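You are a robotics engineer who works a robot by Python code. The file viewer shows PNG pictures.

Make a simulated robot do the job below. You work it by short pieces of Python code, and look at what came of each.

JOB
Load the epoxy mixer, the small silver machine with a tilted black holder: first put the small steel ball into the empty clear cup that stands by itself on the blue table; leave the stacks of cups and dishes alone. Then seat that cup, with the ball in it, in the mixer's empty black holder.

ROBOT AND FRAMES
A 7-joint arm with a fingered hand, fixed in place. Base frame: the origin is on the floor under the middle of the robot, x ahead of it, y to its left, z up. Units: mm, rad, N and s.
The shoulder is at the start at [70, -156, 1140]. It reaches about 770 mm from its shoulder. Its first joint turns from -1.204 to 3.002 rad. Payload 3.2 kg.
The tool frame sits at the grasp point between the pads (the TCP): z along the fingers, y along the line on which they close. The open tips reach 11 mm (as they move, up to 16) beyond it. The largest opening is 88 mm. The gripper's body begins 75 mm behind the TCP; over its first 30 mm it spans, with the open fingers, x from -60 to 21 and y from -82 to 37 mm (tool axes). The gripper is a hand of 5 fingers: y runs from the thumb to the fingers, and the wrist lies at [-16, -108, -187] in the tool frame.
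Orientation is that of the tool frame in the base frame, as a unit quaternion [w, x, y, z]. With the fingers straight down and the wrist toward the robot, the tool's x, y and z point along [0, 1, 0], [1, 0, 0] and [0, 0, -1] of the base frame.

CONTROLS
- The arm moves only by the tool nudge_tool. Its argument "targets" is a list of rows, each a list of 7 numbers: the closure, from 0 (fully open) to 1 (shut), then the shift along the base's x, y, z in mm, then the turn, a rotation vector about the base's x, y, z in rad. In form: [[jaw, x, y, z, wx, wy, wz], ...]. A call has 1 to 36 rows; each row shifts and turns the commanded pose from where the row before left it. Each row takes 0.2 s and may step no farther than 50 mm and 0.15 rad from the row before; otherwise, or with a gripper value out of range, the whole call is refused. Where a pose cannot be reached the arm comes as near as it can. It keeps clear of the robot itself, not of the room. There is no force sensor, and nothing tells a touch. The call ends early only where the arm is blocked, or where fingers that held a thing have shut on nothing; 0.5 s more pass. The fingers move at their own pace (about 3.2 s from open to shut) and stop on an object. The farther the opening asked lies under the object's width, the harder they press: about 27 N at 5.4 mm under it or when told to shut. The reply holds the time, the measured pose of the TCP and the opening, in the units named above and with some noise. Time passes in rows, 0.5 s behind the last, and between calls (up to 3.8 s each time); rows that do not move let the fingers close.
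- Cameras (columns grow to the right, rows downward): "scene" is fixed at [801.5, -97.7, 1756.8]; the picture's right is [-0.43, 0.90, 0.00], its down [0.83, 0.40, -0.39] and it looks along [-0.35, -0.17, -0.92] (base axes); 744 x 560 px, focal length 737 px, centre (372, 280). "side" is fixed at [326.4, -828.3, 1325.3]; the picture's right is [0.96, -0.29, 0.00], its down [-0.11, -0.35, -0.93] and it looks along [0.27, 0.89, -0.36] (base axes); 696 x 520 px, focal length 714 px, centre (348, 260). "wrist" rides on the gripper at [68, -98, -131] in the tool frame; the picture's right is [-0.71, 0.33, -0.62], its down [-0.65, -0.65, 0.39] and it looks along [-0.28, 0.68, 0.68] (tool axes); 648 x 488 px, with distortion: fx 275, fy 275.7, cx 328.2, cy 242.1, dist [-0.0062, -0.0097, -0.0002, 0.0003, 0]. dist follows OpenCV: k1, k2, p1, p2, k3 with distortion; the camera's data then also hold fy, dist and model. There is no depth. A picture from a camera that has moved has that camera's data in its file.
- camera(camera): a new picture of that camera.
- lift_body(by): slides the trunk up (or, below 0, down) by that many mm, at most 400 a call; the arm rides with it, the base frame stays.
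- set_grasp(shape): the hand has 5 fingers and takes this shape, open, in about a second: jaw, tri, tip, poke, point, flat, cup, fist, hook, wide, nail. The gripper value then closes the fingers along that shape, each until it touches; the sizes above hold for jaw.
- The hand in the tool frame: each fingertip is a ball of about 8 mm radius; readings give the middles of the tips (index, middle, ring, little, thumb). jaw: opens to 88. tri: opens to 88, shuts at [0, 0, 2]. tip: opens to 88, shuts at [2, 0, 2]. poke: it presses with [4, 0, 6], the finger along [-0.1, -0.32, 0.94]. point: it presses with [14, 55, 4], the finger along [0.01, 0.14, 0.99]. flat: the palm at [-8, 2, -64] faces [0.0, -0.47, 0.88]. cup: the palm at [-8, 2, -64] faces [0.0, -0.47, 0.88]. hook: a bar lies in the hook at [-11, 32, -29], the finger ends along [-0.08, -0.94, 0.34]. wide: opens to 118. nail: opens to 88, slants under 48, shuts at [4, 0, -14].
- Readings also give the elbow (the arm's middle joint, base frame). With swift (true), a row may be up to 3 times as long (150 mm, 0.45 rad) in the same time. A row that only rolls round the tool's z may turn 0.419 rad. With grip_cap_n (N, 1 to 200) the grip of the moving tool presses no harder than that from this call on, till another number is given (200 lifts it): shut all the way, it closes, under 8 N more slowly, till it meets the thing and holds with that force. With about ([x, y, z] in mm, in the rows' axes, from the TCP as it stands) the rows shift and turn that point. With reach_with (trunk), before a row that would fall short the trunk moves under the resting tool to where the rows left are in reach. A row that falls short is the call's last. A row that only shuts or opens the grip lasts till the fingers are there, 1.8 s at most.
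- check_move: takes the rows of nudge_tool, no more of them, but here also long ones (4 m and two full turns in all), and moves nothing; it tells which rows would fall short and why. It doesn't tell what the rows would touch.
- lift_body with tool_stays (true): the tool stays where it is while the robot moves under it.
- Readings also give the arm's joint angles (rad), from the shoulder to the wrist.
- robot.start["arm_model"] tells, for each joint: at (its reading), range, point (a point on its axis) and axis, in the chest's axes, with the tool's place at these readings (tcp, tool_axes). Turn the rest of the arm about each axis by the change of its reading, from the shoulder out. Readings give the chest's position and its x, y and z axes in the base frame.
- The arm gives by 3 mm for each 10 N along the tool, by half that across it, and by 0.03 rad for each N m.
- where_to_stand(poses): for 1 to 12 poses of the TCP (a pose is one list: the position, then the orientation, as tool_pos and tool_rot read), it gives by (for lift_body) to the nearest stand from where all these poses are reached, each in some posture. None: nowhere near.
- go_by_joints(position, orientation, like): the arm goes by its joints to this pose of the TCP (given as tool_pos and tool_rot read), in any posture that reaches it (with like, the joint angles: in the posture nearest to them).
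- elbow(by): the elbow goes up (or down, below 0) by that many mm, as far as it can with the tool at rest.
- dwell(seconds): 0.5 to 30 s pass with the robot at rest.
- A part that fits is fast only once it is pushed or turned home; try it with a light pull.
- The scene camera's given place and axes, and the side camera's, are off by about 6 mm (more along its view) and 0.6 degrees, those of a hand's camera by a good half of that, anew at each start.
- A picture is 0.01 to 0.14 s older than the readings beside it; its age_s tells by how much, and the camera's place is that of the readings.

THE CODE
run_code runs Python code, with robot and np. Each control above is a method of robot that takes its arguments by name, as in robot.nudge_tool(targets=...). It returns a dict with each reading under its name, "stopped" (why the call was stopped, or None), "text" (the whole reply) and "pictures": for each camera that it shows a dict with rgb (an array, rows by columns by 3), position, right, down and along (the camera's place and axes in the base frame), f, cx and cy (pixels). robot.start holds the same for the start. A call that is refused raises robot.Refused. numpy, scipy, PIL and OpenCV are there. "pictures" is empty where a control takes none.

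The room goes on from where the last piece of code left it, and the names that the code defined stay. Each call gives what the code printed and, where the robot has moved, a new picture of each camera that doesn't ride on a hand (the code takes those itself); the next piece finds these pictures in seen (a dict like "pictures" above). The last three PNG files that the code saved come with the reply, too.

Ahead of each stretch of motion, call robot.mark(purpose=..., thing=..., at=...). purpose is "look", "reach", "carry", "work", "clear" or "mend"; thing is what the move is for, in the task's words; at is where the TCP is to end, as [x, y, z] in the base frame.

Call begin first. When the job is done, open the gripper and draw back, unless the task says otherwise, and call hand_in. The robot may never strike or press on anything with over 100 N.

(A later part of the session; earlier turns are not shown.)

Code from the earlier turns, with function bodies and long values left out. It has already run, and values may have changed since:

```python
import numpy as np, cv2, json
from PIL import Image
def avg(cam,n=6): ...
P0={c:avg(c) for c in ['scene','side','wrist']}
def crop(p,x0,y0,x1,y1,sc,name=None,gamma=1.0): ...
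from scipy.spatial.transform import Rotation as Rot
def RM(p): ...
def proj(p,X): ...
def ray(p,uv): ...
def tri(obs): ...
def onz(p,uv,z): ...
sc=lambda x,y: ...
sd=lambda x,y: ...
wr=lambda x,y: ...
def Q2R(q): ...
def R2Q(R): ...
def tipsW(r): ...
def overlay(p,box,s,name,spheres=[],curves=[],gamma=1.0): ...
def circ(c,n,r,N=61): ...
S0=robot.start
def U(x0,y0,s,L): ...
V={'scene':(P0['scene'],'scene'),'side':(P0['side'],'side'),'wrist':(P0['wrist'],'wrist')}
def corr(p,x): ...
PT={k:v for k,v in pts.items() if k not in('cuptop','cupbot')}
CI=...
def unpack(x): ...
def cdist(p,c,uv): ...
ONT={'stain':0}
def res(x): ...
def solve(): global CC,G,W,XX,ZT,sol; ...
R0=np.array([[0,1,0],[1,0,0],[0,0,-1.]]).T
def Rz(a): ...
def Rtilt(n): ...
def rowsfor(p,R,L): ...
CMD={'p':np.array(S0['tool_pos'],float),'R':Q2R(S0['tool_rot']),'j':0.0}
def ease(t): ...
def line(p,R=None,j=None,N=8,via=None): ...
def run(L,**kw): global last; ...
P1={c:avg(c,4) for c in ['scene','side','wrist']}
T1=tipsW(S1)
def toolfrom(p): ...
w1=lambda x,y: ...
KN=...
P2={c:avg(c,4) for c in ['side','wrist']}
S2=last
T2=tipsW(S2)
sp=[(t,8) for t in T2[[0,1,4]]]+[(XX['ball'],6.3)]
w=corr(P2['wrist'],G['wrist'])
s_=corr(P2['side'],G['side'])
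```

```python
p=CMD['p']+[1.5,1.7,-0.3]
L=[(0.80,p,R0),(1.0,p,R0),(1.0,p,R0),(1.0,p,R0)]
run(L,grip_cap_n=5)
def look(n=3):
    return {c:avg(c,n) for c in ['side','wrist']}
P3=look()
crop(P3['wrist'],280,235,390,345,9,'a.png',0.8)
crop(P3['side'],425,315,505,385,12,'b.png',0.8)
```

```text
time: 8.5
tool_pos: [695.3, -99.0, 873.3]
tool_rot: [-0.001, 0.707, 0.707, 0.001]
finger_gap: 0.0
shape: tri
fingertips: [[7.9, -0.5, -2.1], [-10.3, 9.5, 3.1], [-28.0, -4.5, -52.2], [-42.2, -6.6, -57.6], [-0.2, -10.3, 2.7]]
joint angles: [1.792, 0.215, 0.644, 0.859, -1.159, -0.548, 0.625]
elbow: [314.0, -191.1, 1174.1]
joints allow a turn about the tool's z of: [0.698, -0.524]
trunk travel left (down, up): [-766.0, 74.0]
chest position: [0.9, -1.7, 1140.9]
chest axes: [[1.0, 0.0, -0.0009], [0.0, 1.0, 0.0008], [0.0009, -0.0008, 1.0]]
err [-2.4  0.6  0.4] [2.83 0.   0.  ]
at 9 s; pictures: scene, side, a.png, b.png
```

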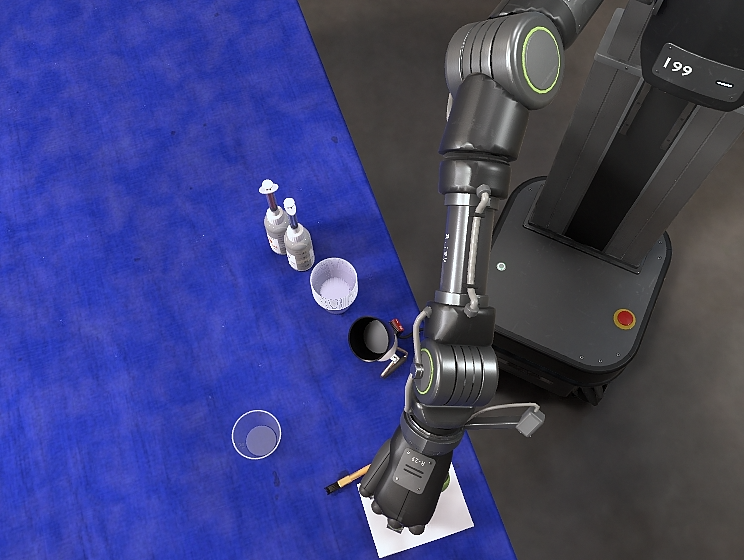

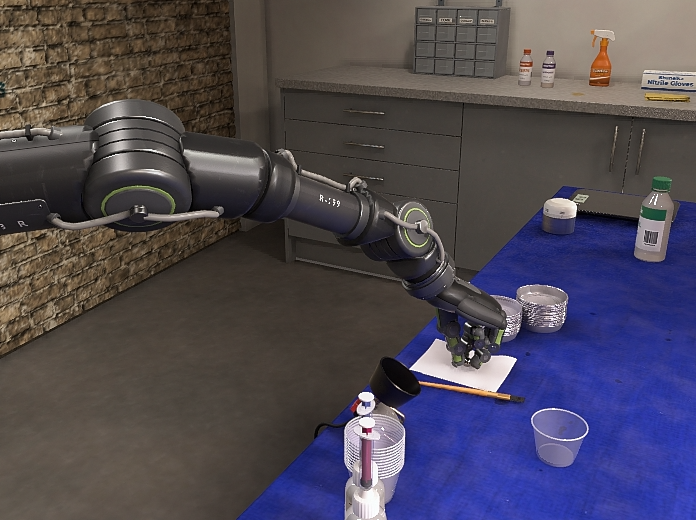

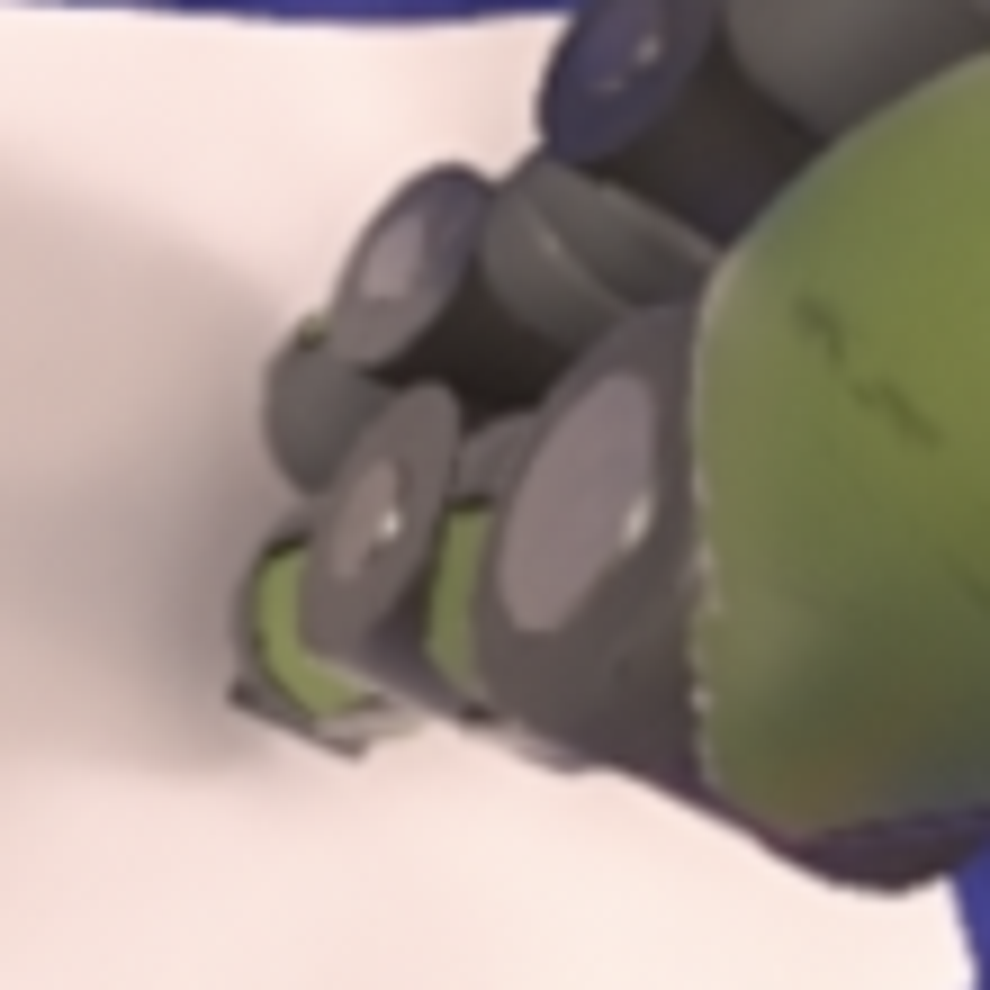

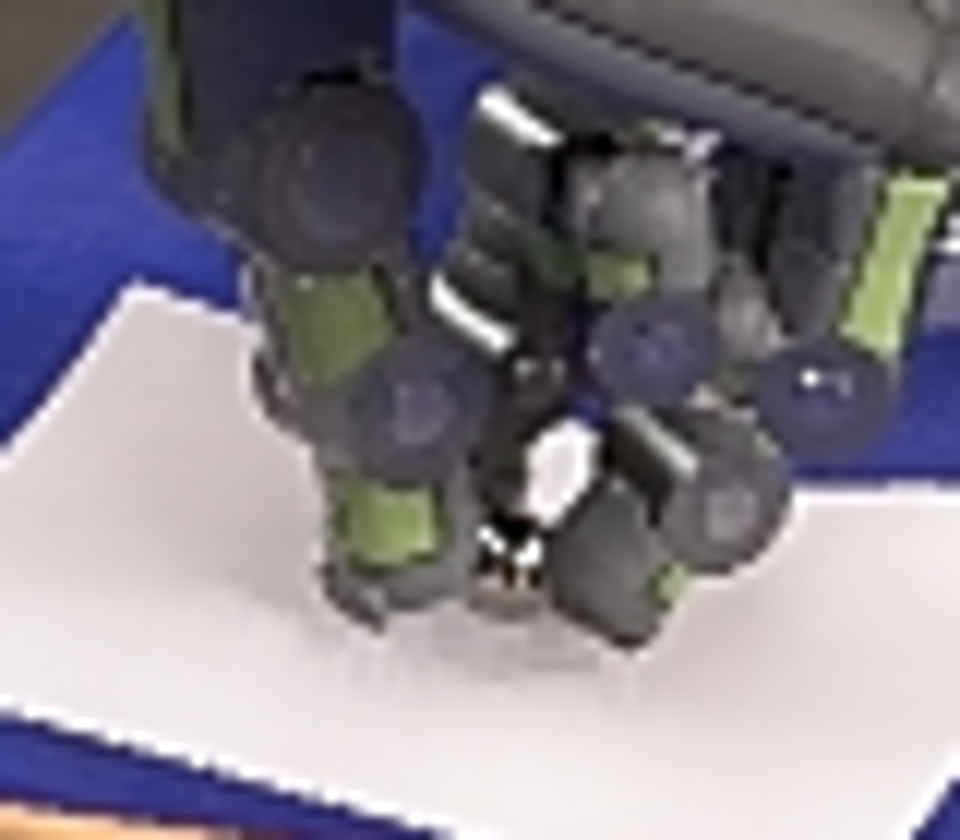

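```python
P3=look(4)
im=Image.new('RGB',(1200,1400))
im.paste(crop(P2['side'],405,325,525,395,10),(0,0));im.paste(crop(P3['side'],405,325,525,395,10),(0,700));im.save('a.png')
im=Image.new('RGB',(1600,800))
im.paste(crop(P2['wrist'],200,215,400,415,4),(0,0));im.paste(crop(P3['wrist'],200,215,400,415,4),(800,0));im.save('b.png')
P3['scene']=avg('scene',3)
im=Image.new('RGB',(1680,780))
im.paste(crop(P0['scene'],345,430,485,560,6),(0,0));im.paste(crop(P3['scene'],345,430,485,560,6),(840,0));im.save('c.png')
print(toolfrom(P3['wrist'])[0])
```

```text
[698.03 -98.11 872.88]
at 9 s; pictures: a.png, b.png, c.png
```

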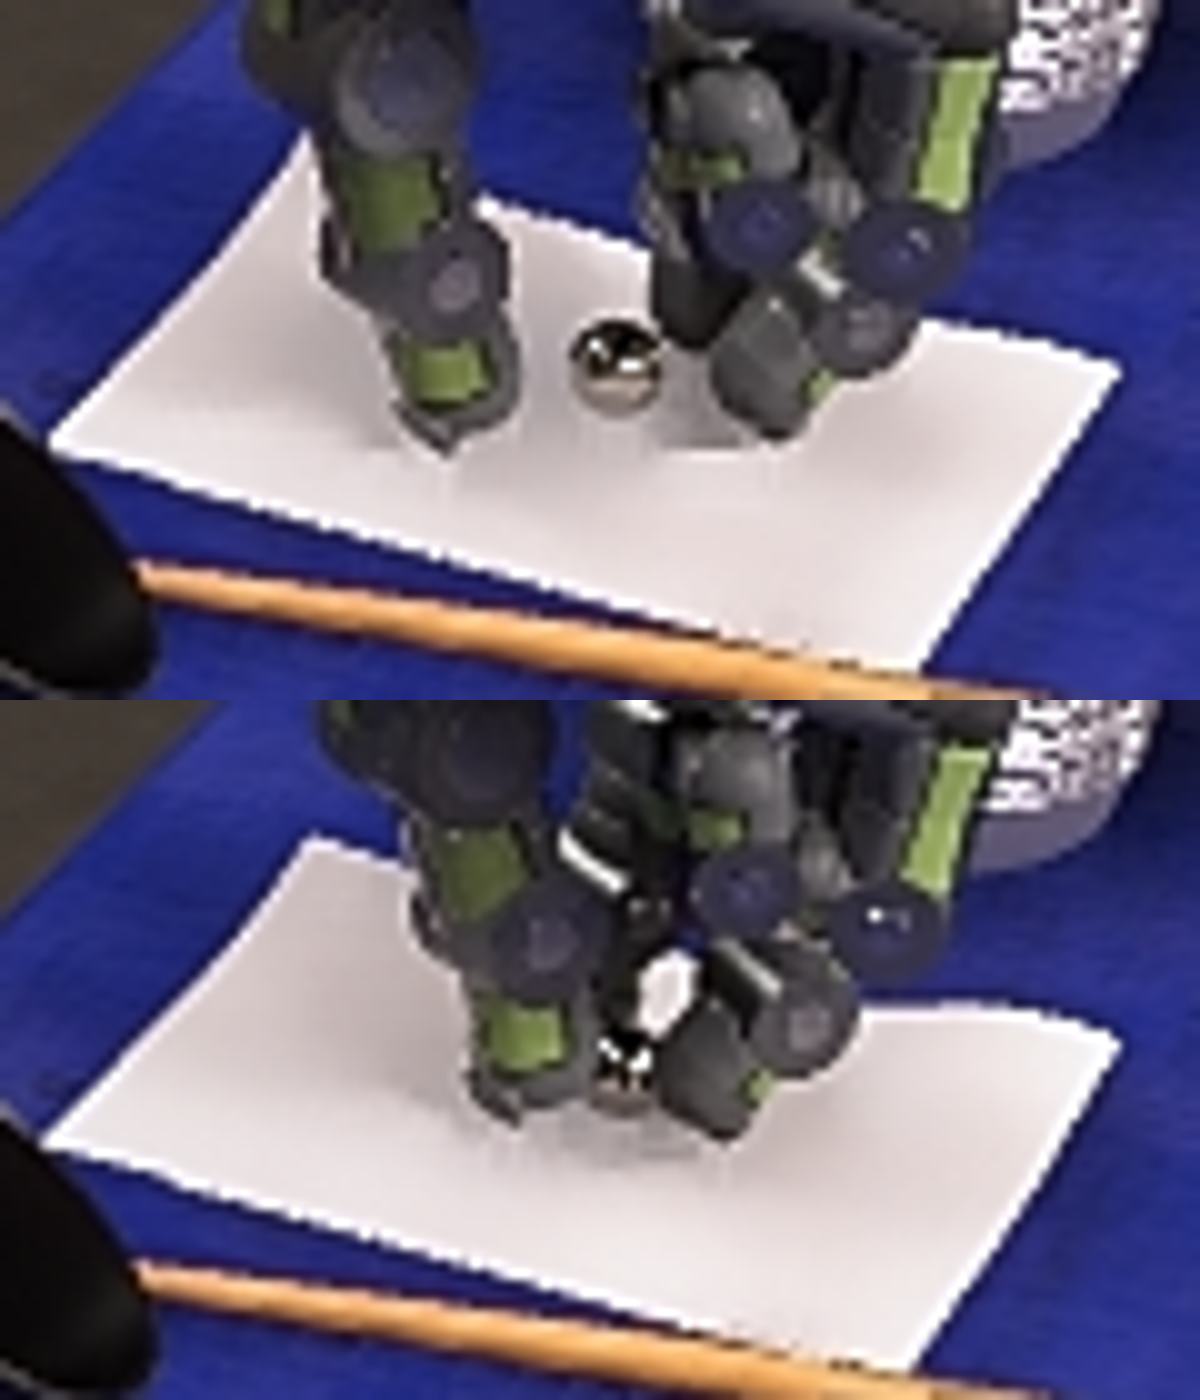

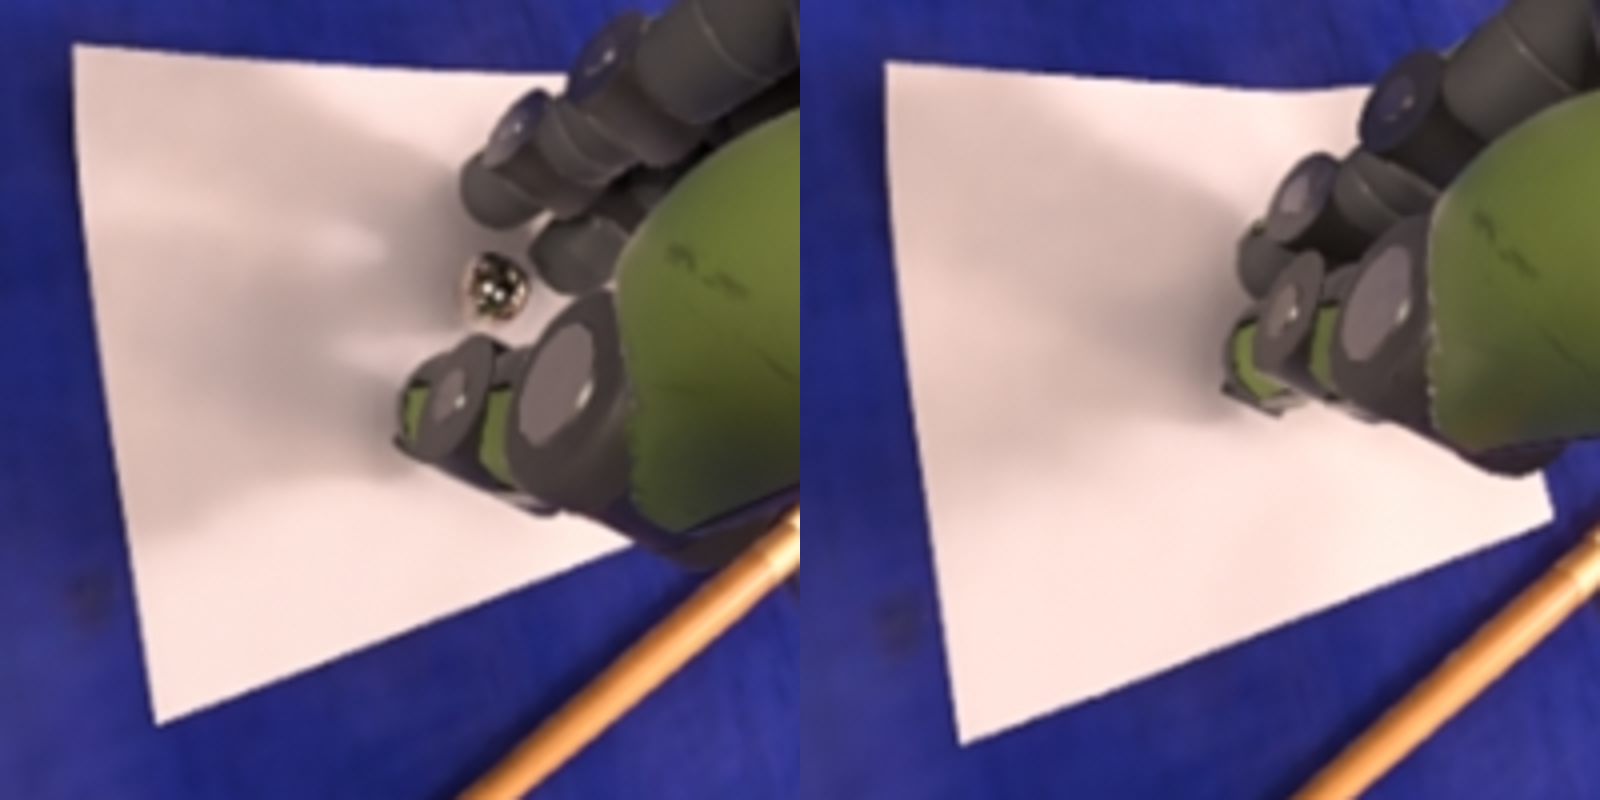

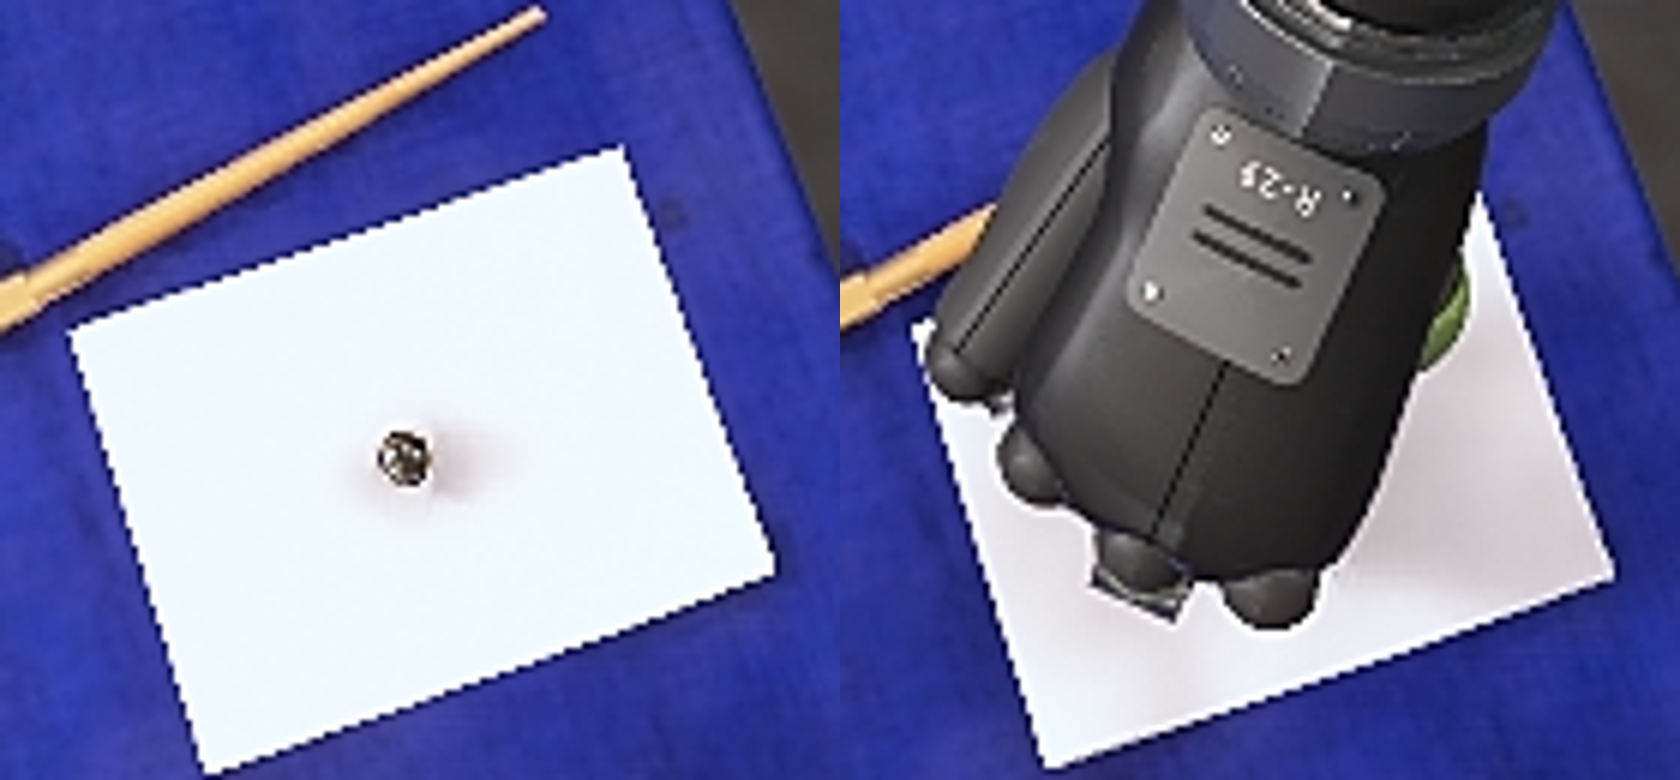

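```python
robot.mark(purpose='carry',thing='small steel ball',at=[707,-296,900])
p=CMD['p']
run([(1.0,p+[0,0,d],R0) for d in [3,8,15,22,27]])
P4=look()
crop(P4['wrist'],200,215,400,415,5,'a.png',0.8)
crop(P4['side'],405,305,525,395,10,'b.png',0.8)
```

```text
time: 10.0
tool_pos: [695.1, -99.2, 900.3]
tool_rot: [-0.001, 0.707, 0.707, 0.001]
finger_gap: 0.0
shape: tri
fingertips: [[9.3, 2.2, -0.3], [-9.1, 3.7, 2.2], [-27.8, -2.5, -55.2], [-41.6, -6.5, -58.3], [-0.5, -8.6, 2.4]]
joint angles: [1.852, 0.244, 0.681, 0.904, -1.187, -0.597, 0.63]
elbow: [311.8, -197.0, 1189.1]
joints allow a turn about the tool's z of: [0.698, -0.524]
trunk travel left (down, up): [-766.0, 74.0]
chest position: [1.2, -1.7, 1140.6]
chest axes: [[1.0, 0.0, -0.0013], [0.0, 1.0, 0.0008], [0.0013, -0.0008, 1.0]]
err [-2.6  0.4  0.4] [2.83 0.   0.  ]
at 10 s; pictures: scene, side, a.png, b.png
```

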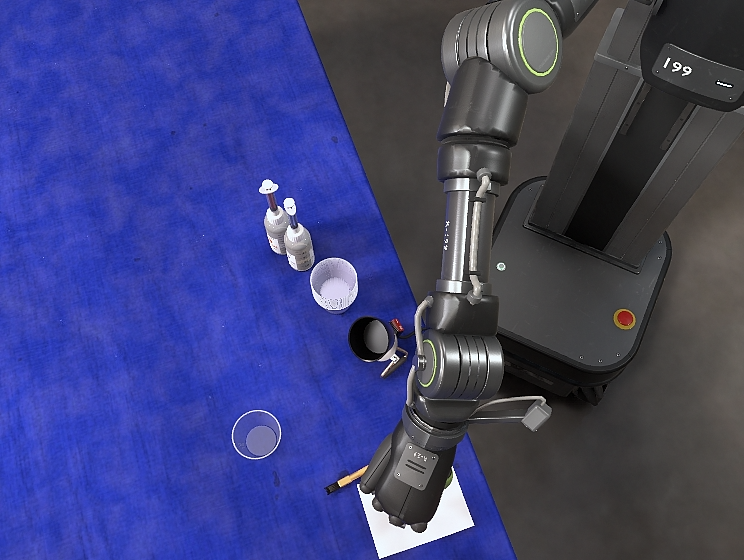

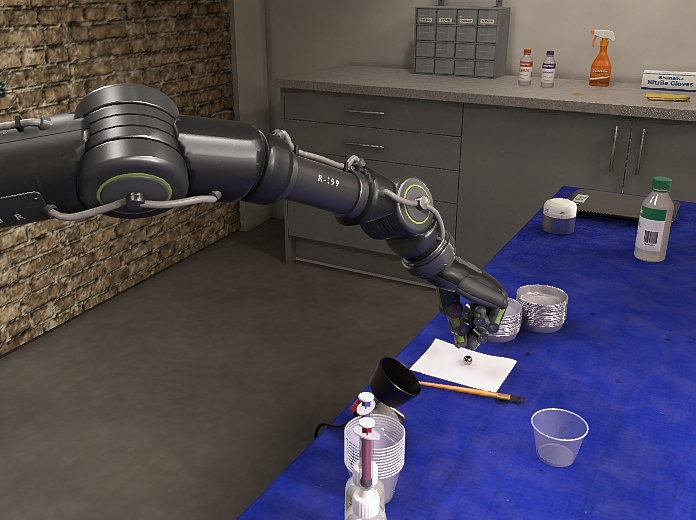

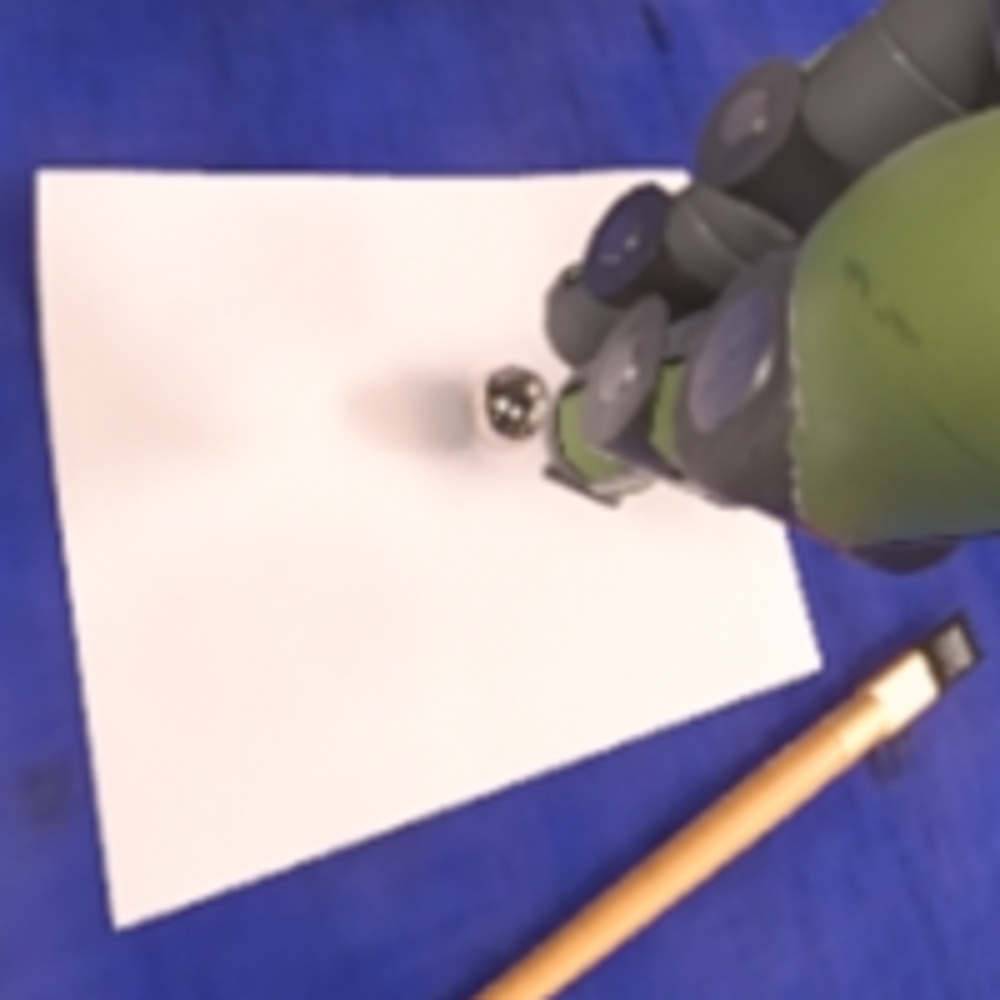

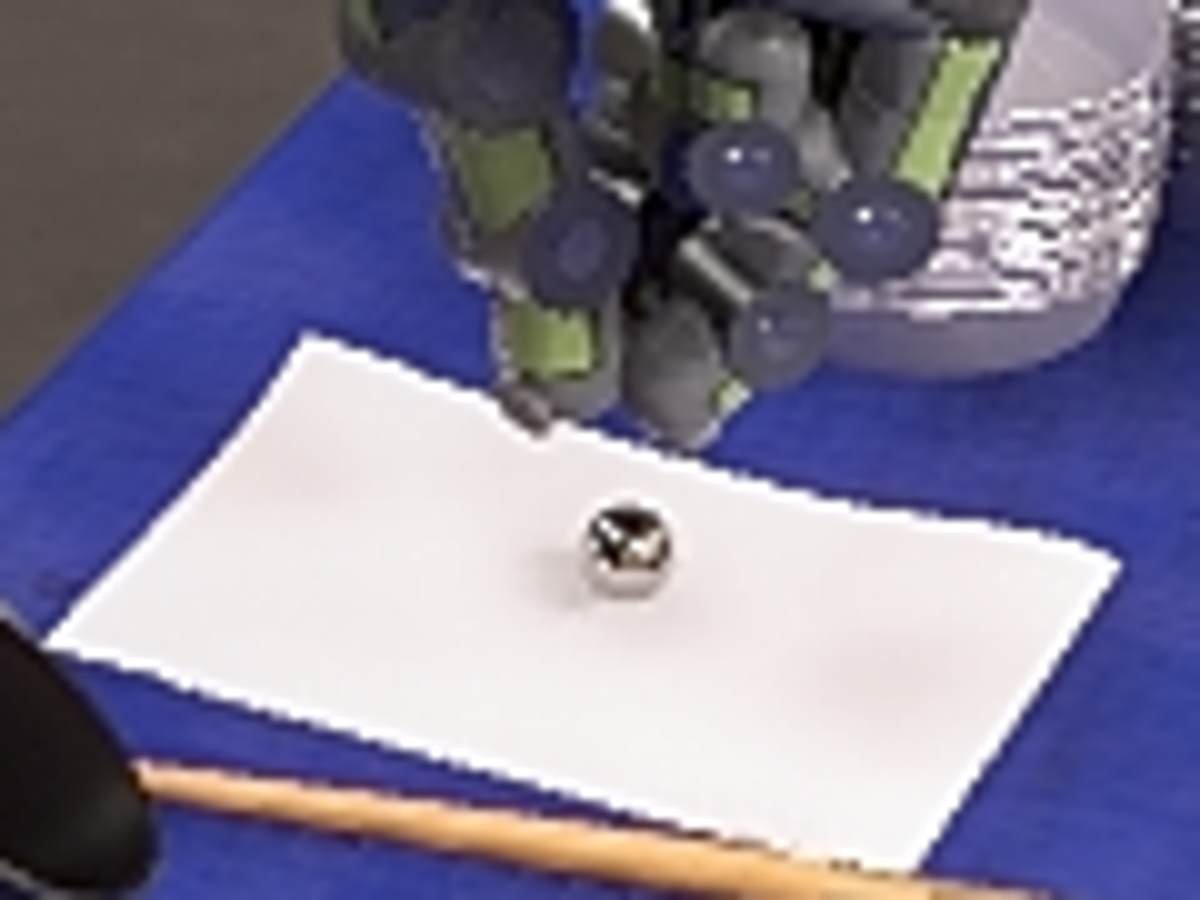

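```python
B,e=tri([(corr(P4['wrist'],G['wrist']),(200+510/5,215+406/5)),(corr(P4['side'],G['side']),(405+62.8,305+55.2))]);print(B,e)
robot.mark(purpose='mend',thing='small steel ball',at=[float(B[0]),float(B[1]-4),860])
r=robot.set_grasp(shape='nail');print(r['fingertips']);CMD['j']=0.0
run(line([B[0]+1.5,B[1]-4,892],R0,0.74,N=12))
P5=look();S5=last
T5=tipsW(S5);print(T5,toolfrom(P5['wrist'])[0])
sp=[(t,7) for t in T5[[0,4]]]+[(B,6)]
overlay(corr(P5['wrist'],G['wrist']),(280,235,400,355),9,'a.png',sp,gamma=0.6)
overlay(corr(P5['side'],G['side']),(425,290,515,380),12,'b.png',sp,gamma=0.6)
```

```text
[700.29 -97.26 868.43] [array([-0.5,  0.6]), array([ 0.3, -0.2])]
[[1.2, 44.7, 0.7], [-9.9, -1.4, -38.2], [-27.8, -4.0, -47.4], [-42.2, -7.1, -53.8], [0.4, -46.6, 4.4]]
time: 15.8
tool_pos: [699.5, -101.0, 892.4]
tool_rot: [-0.001, 0.707, 0.707, 0.001]
finger_gap: 23.6
shape: nail
fingertips: [[4.3, 19.3, -13.5], [-10.5, -0.8, -39.8], [-28.4, -4.9, -48.2], [-41.7, -6.6, -53.1], [1.3, -20.2, -14.4]]
joint angles: [1.812, 0.232, 0.693, 0.85, -1.171, -0.595, 0.595]
elbow: [311.5, -193.3, 1176.6]
joints allow a turn about the tool's z of: [0.698, -0.524]
trunk travel left (down, up): [-766.0, 74.0]
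chest position: [1.3, -1.9, 1140.6]
chest axes: [[1.0, 0.0, -0.0013], [0.0, 1.0, 0.0009], [0.0013, -0.0009, 1.0]]
err [-2.29  0.26  0.4 ] [2.83 0.   0.  ]
[[ 718.8   -96.74  905.91]
 [ 698.7  -111.61  932.17]
 [ 694.6  -129.54  940.52]
 [ 692.9  -142.85  945.38]
 [ 679.3   -99.74  906.8 ]] [ 700.8  -100.36  892.35]
at 16 s; pictures: scene, side, a.png, b.png
```

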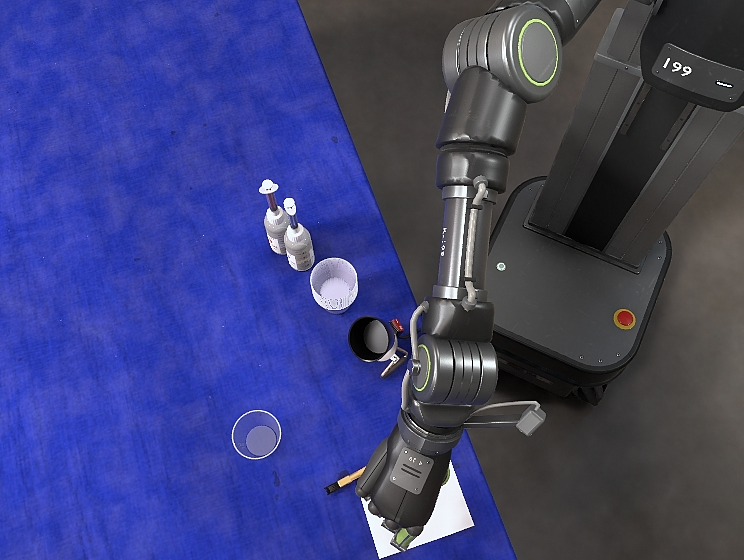

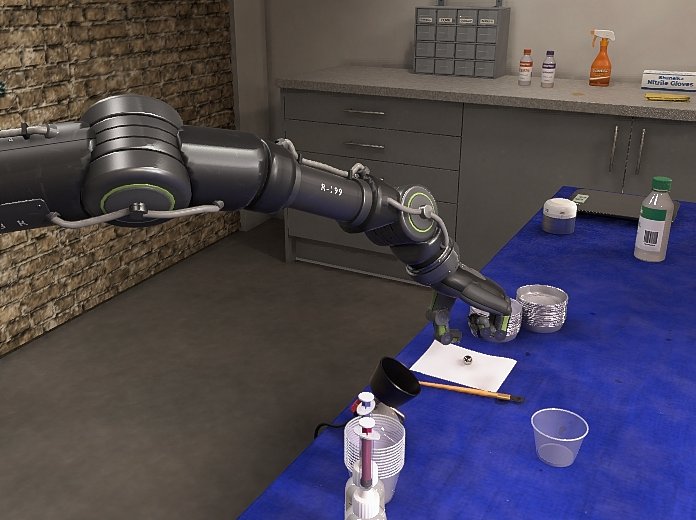

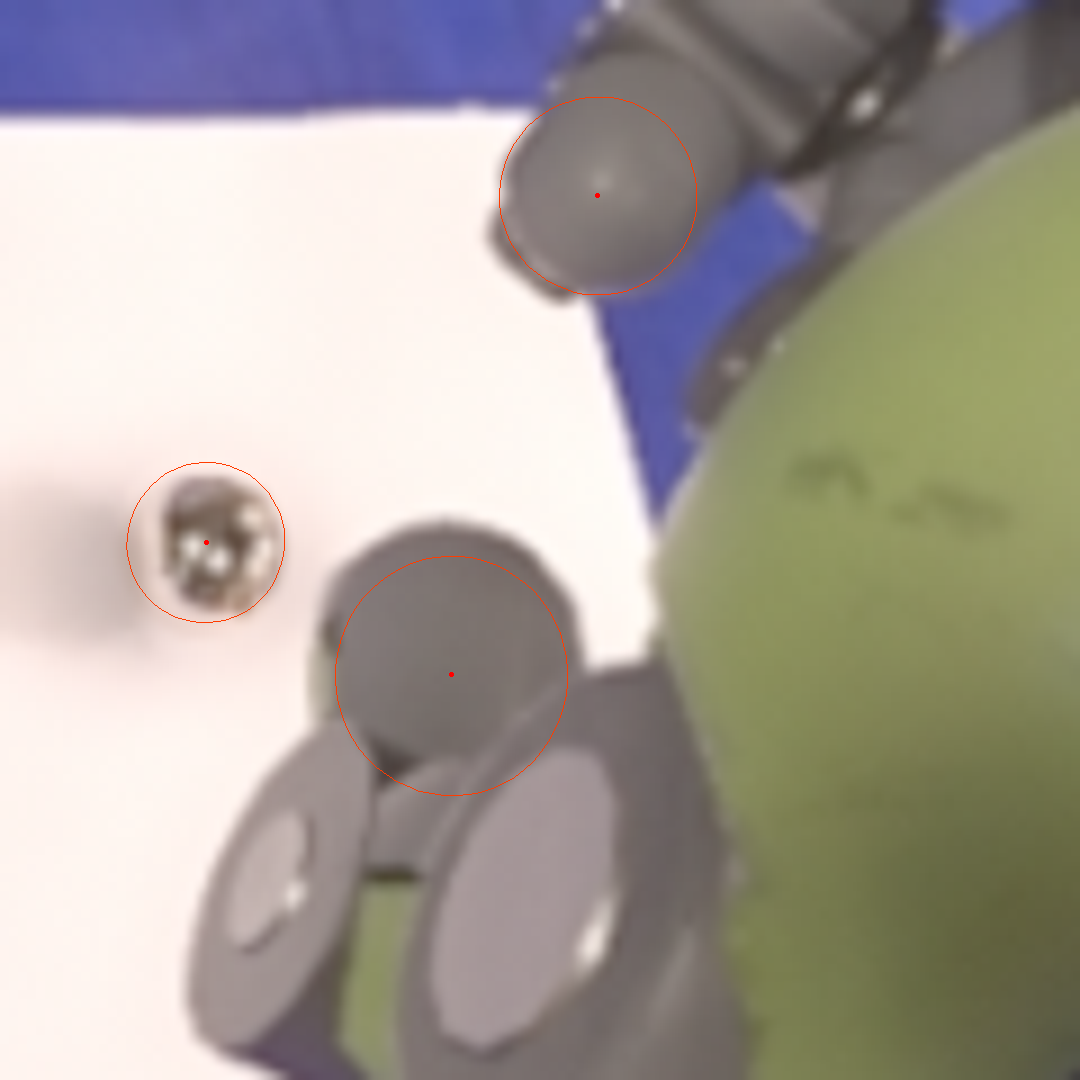

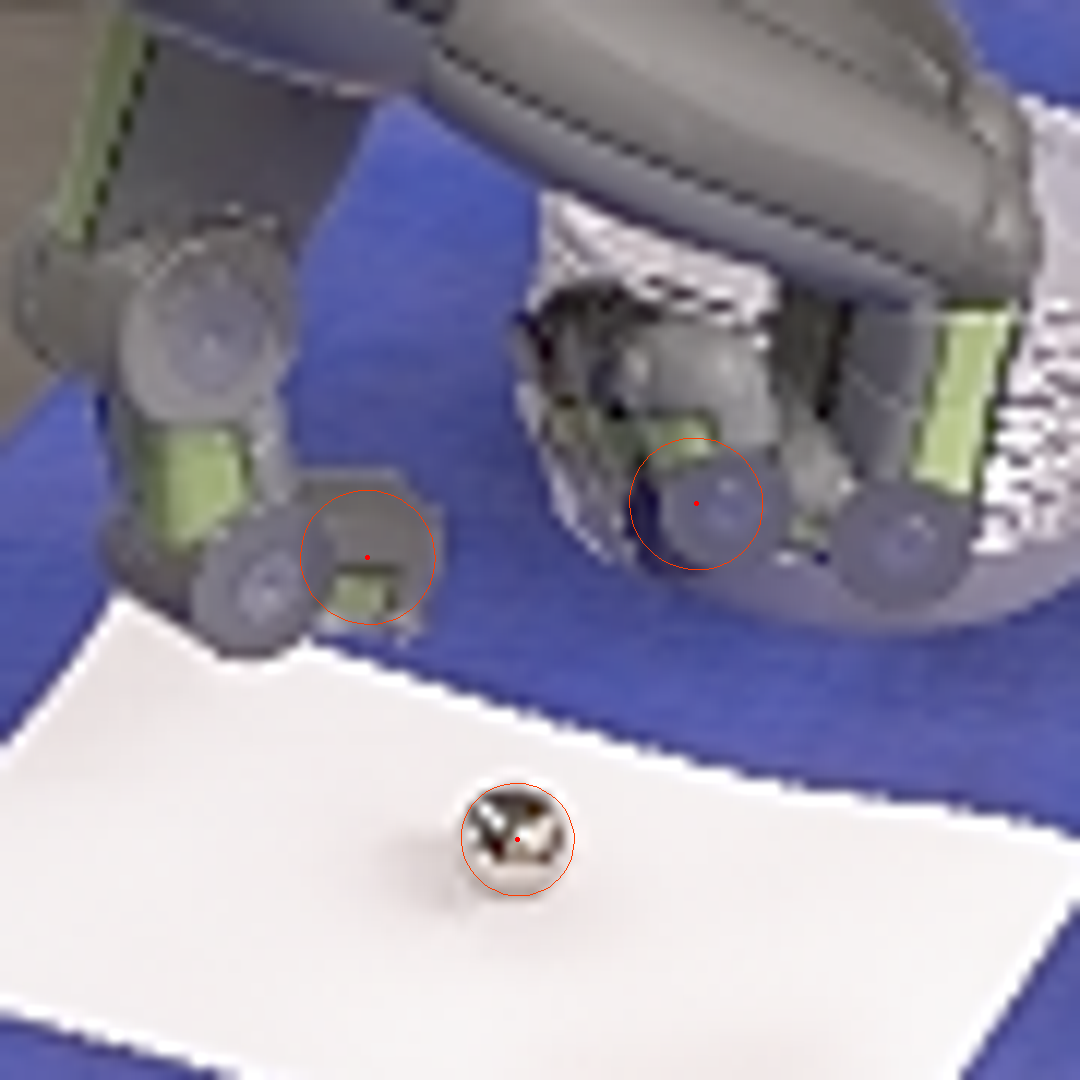

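```python
run(line([702.5,-100.9,856.4],R0,0.74,N=6))
P6=look();S6=last
T6=tipsW(S6);print(T6,toolfrom(P6['wrist'])[0])
sp=[(T6[0],7),(T6[4],8),(B,6)]
overlay(corr(P6['wrist'],G['wrist']),(295,240,375,330),12,'a.png',sp,gamma=0.8)
overlay(corr(P6['side'],G['side']),(425,320,515,390),12,'b.png',sp,gamma=0.7)
```

```text
time: 17.3
tool_pos: [700.1, -100.1, 856.5]
tool_rot: [-0.002, 0.707, 0.707, 0.0]
finger_gap: 23.2
shape: nail
fingertips: [[3.0, 19.7, -13.6], [-10.5, -0.8, -39.8], [-27.5, -3.5, -48.4], [-41.7, -6.6, -53.1], [0.9, -20.4, -13.5]]
joint angles: [1.721, 0.201, 0.675, 0.778, -1.164, -0.546, 0.588]
elbow: [318.6, -185.7, 1154.2]
joints allow a turn about the tool's z of: [0.524, -0.349]
trunk travel left (down, up): [-766.0, 74.0]
chest position: [1.3, -1.9, 1140.6]
chest axes: [[1.0, 0.0, -0.0013], [0.0, 1.0, 0.0009], [0.0013, -0.0009, 1.0]]
err [-2.4  0.8  0.1] [2.83 2.83 0.  ]
[[ 719.84  -97.14  870.05]
 [ 699.41 -110.71  896.27]
 [ 696.74 -127.74  904.83]
 [ 693.65 -141.95  909.5 ]
 [ 679.74  -99.24  870.06]] [ 701.47 -100.93  856.42]
at 17 s; pictures: scene, side, a.png, b.png
```

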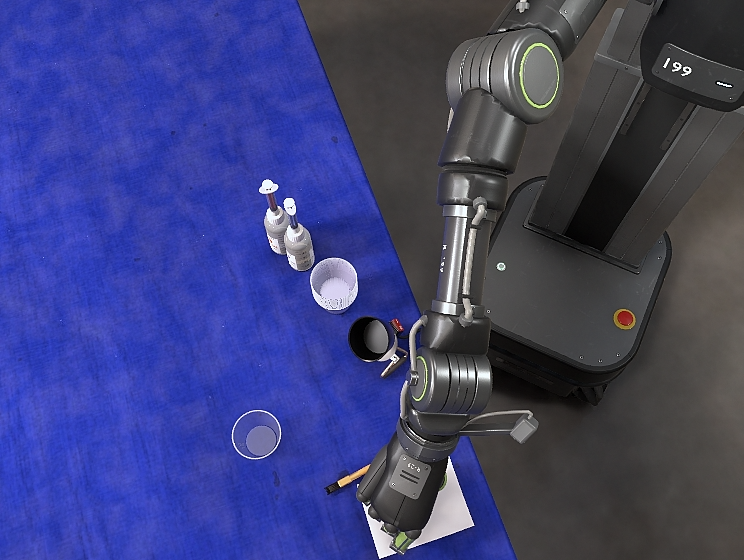

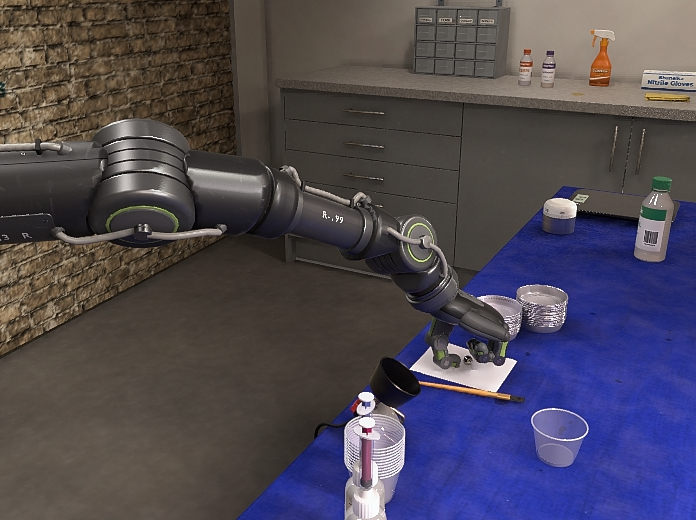

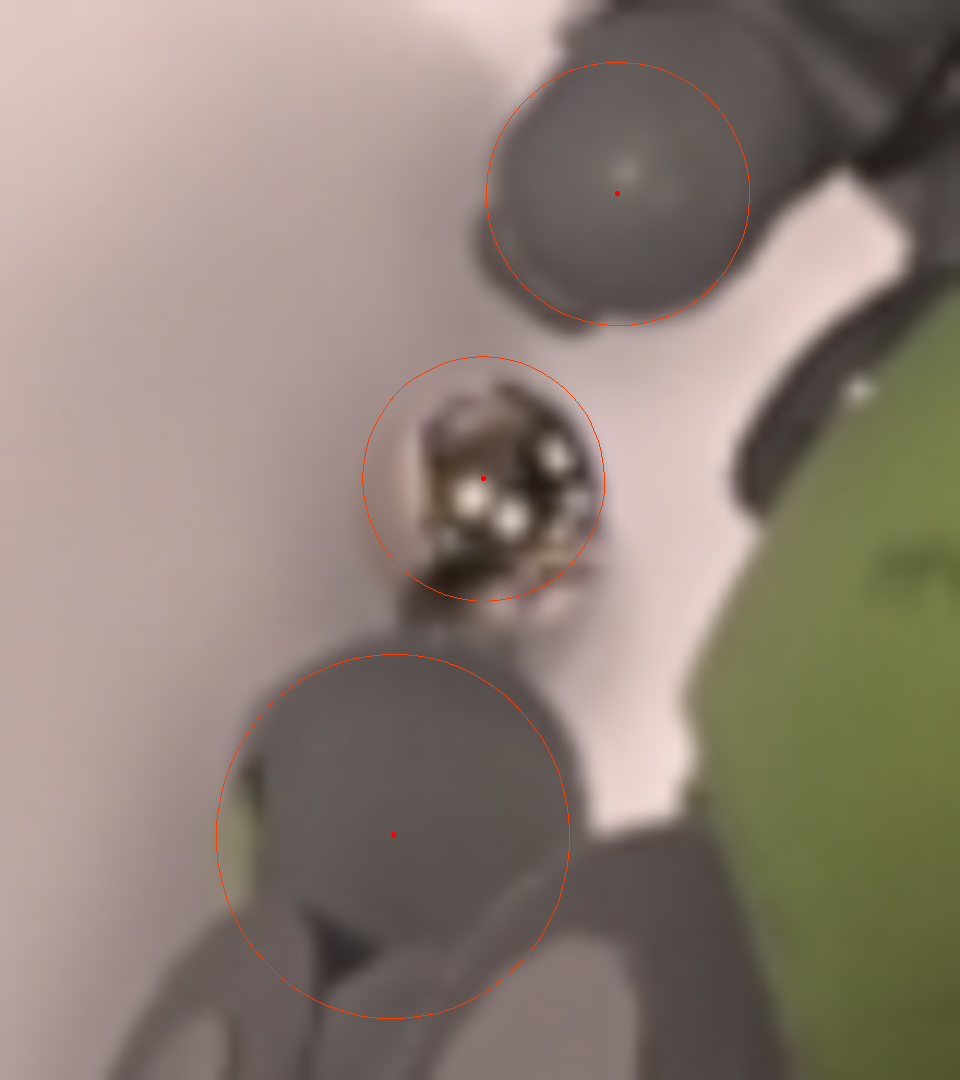

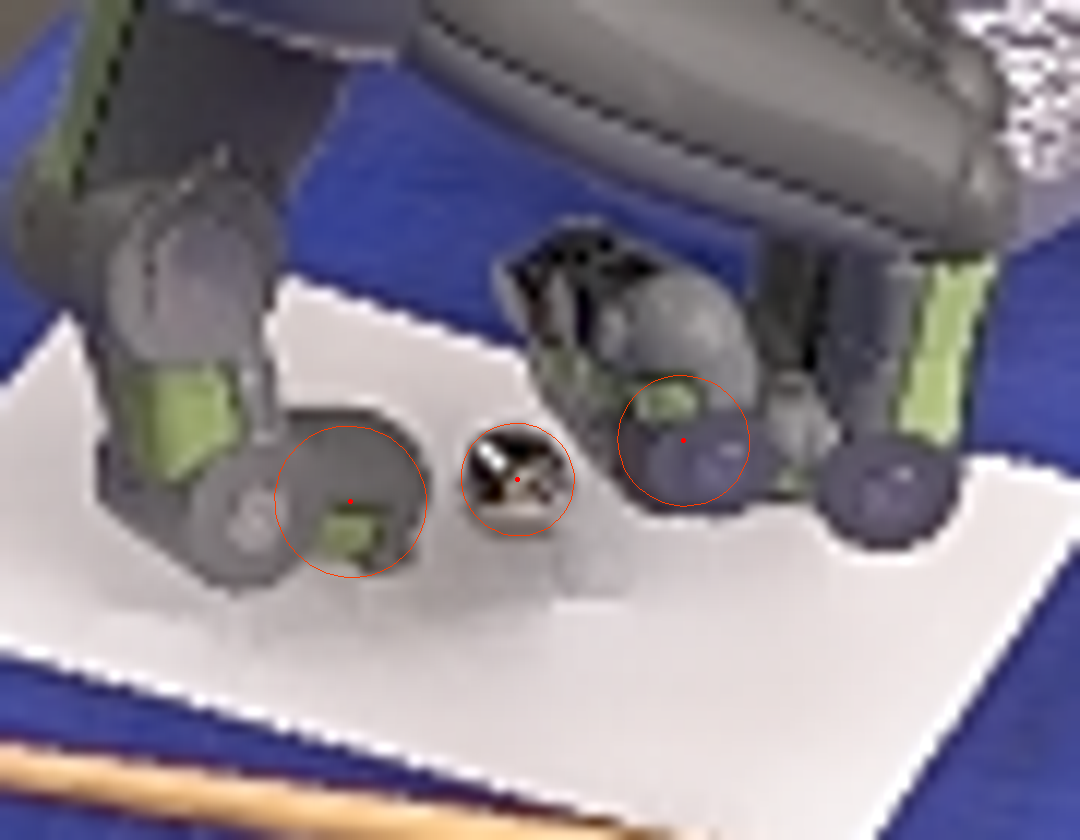

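```python
w=corr(P6['wrist'],G['wrist']);s_=corr(P6['side'],G['side'])
for k,a,b in [('thumb',(410,812),(354,490)),('ball',(485,500),(517,482))]:
    print(k,*tri([(w,U(295,240,12,[a])[0]),(s_,U(425,320,12,[b])[0])]))
for z in [869,870,871,872]: print(onz(w,U(295,240,12,[(620,192)])[0],z))
for z in [867,868,869]: print(onz(w,U(295,240,12,[(485,500)])[0],z),onz(s_,U(425,320,12,[(517,482)])[0],z))
crop(P6['wrist'],260,220,400,370,7,'a.png',1.0)
```

```text
thumb [680.3  -98.91 871.27] [array([-0.1,  0.1]), array([ 0.1, -0. ])]
ball [699.69 -97.91 868.38] [array([ 0.3, -0.3]), array([-0.1,  0.1])]
[721.11 -97.78 869.  ]
[720.1  -97.24 870.  ]
[719.09 -96.71 871.  ]
[718.07 -96.17 872.  ]
[700.49 -98.56 867.  ] [701.17 -95.42 867.  ]
[699.67 -98.03 868.  ] [700.34 -97.03 868.  ]
[698.84 -97.49 869.  ] [699.51 -98.64 869.  ]
at 17 s; pictures: a.png
```

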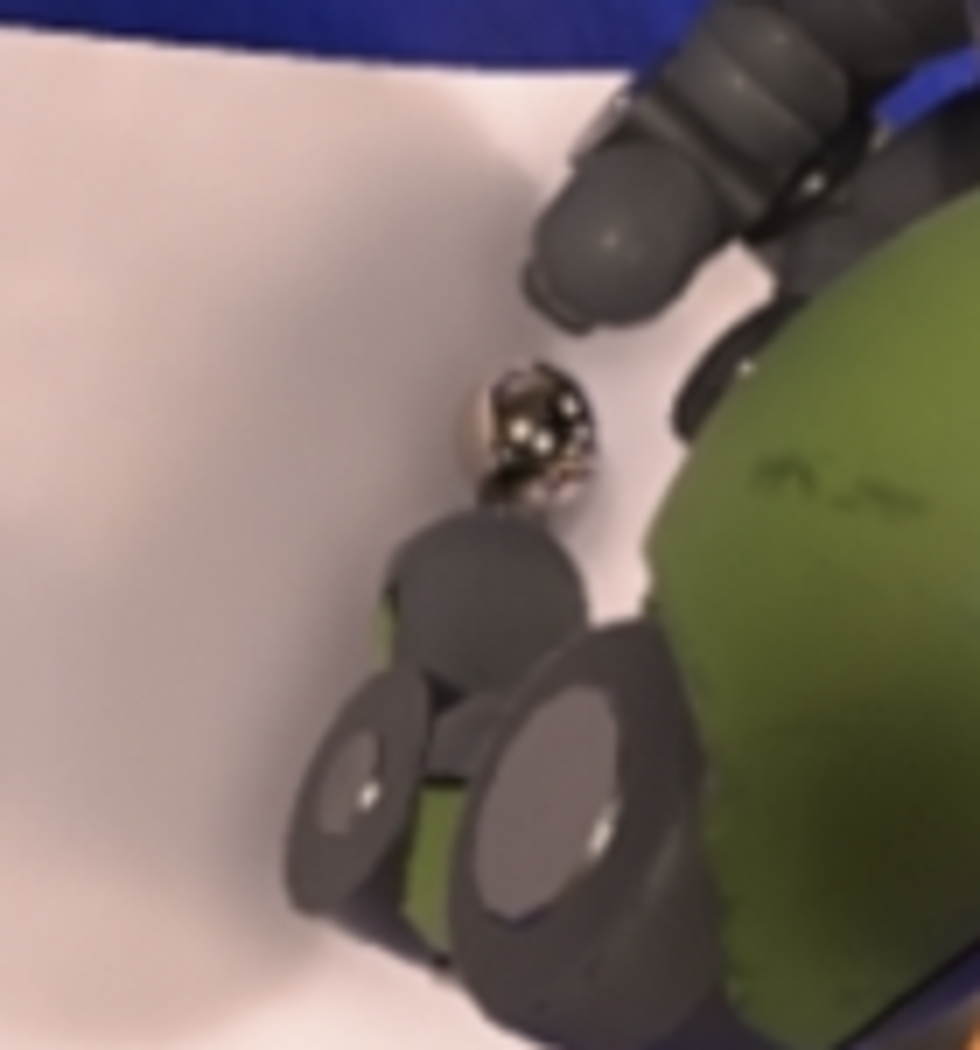

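```python
p=CMD['p']+[-0.3,-0.3,-1.9]
run([(0.74,p,R0),(1.0,p,R0),(1.0,p,R0),(1.0,p,R0)],grip_cap_n=5)
P7=look();S7=last
T7=tipsW(S7);print(T7,toolfrom(P7['wrist'])[0])
sp=[(T7[0],7),(T7[4],8)]
overlay(corr(P7['wrist'],G['wrist']),(295,240,375,330),12,'a.png',sp,gamma=0.8)
overlay(corr(P7['side'],G['side']),(425,320,515,390),12,'b.png',sp,gamma=0.7)
```

```text
time: 19.4
tool_pos: [698.3, -101.5, 856.0]
tool_rot: [-0.001, 0.707, 0.707, 0.001]
finger_gap: 6.7
shape: nail
fingertips: [[6.3, 9.4, -15.1], [-10.2, -1.1, -46.0], [-28.7, -4.5, -51.9], [-42.0, -7.4, -56.8], [1.9, -15.1, -13.7]]
joint angles: [1.719, 0.201, 0.674, 0.778, -1.164, -0.541, 0.592]
elbow: [317.1, -187.1, 1157.5]
joints allow a turn about the tool's z of: [0.524, -0.349]
trunk travel left (down, up): [-766.0, 74.0]
chest position: [1.1, -1.8, 1140.6]
chest axes: [[1.0, 0.0, -0.0011], [0.0, 1.0, 0.0009], [0.0011, -0.0009, 1.0]]
err [-3.9 -0.3  1.5] [2.83 0.   0.  ]
[[ 707.7   -95.24  871.12]
 [ 697.2  -111.83  901.97]
 [ 693.8  -130.35  907.82]
 [ 690.9  -143.66  912.68]
 [ 683.2   -99.64  869.71]] [ 700.89 -100.68  856.28]
at 19 s; pictures: scene, side, a.png, b.png
```

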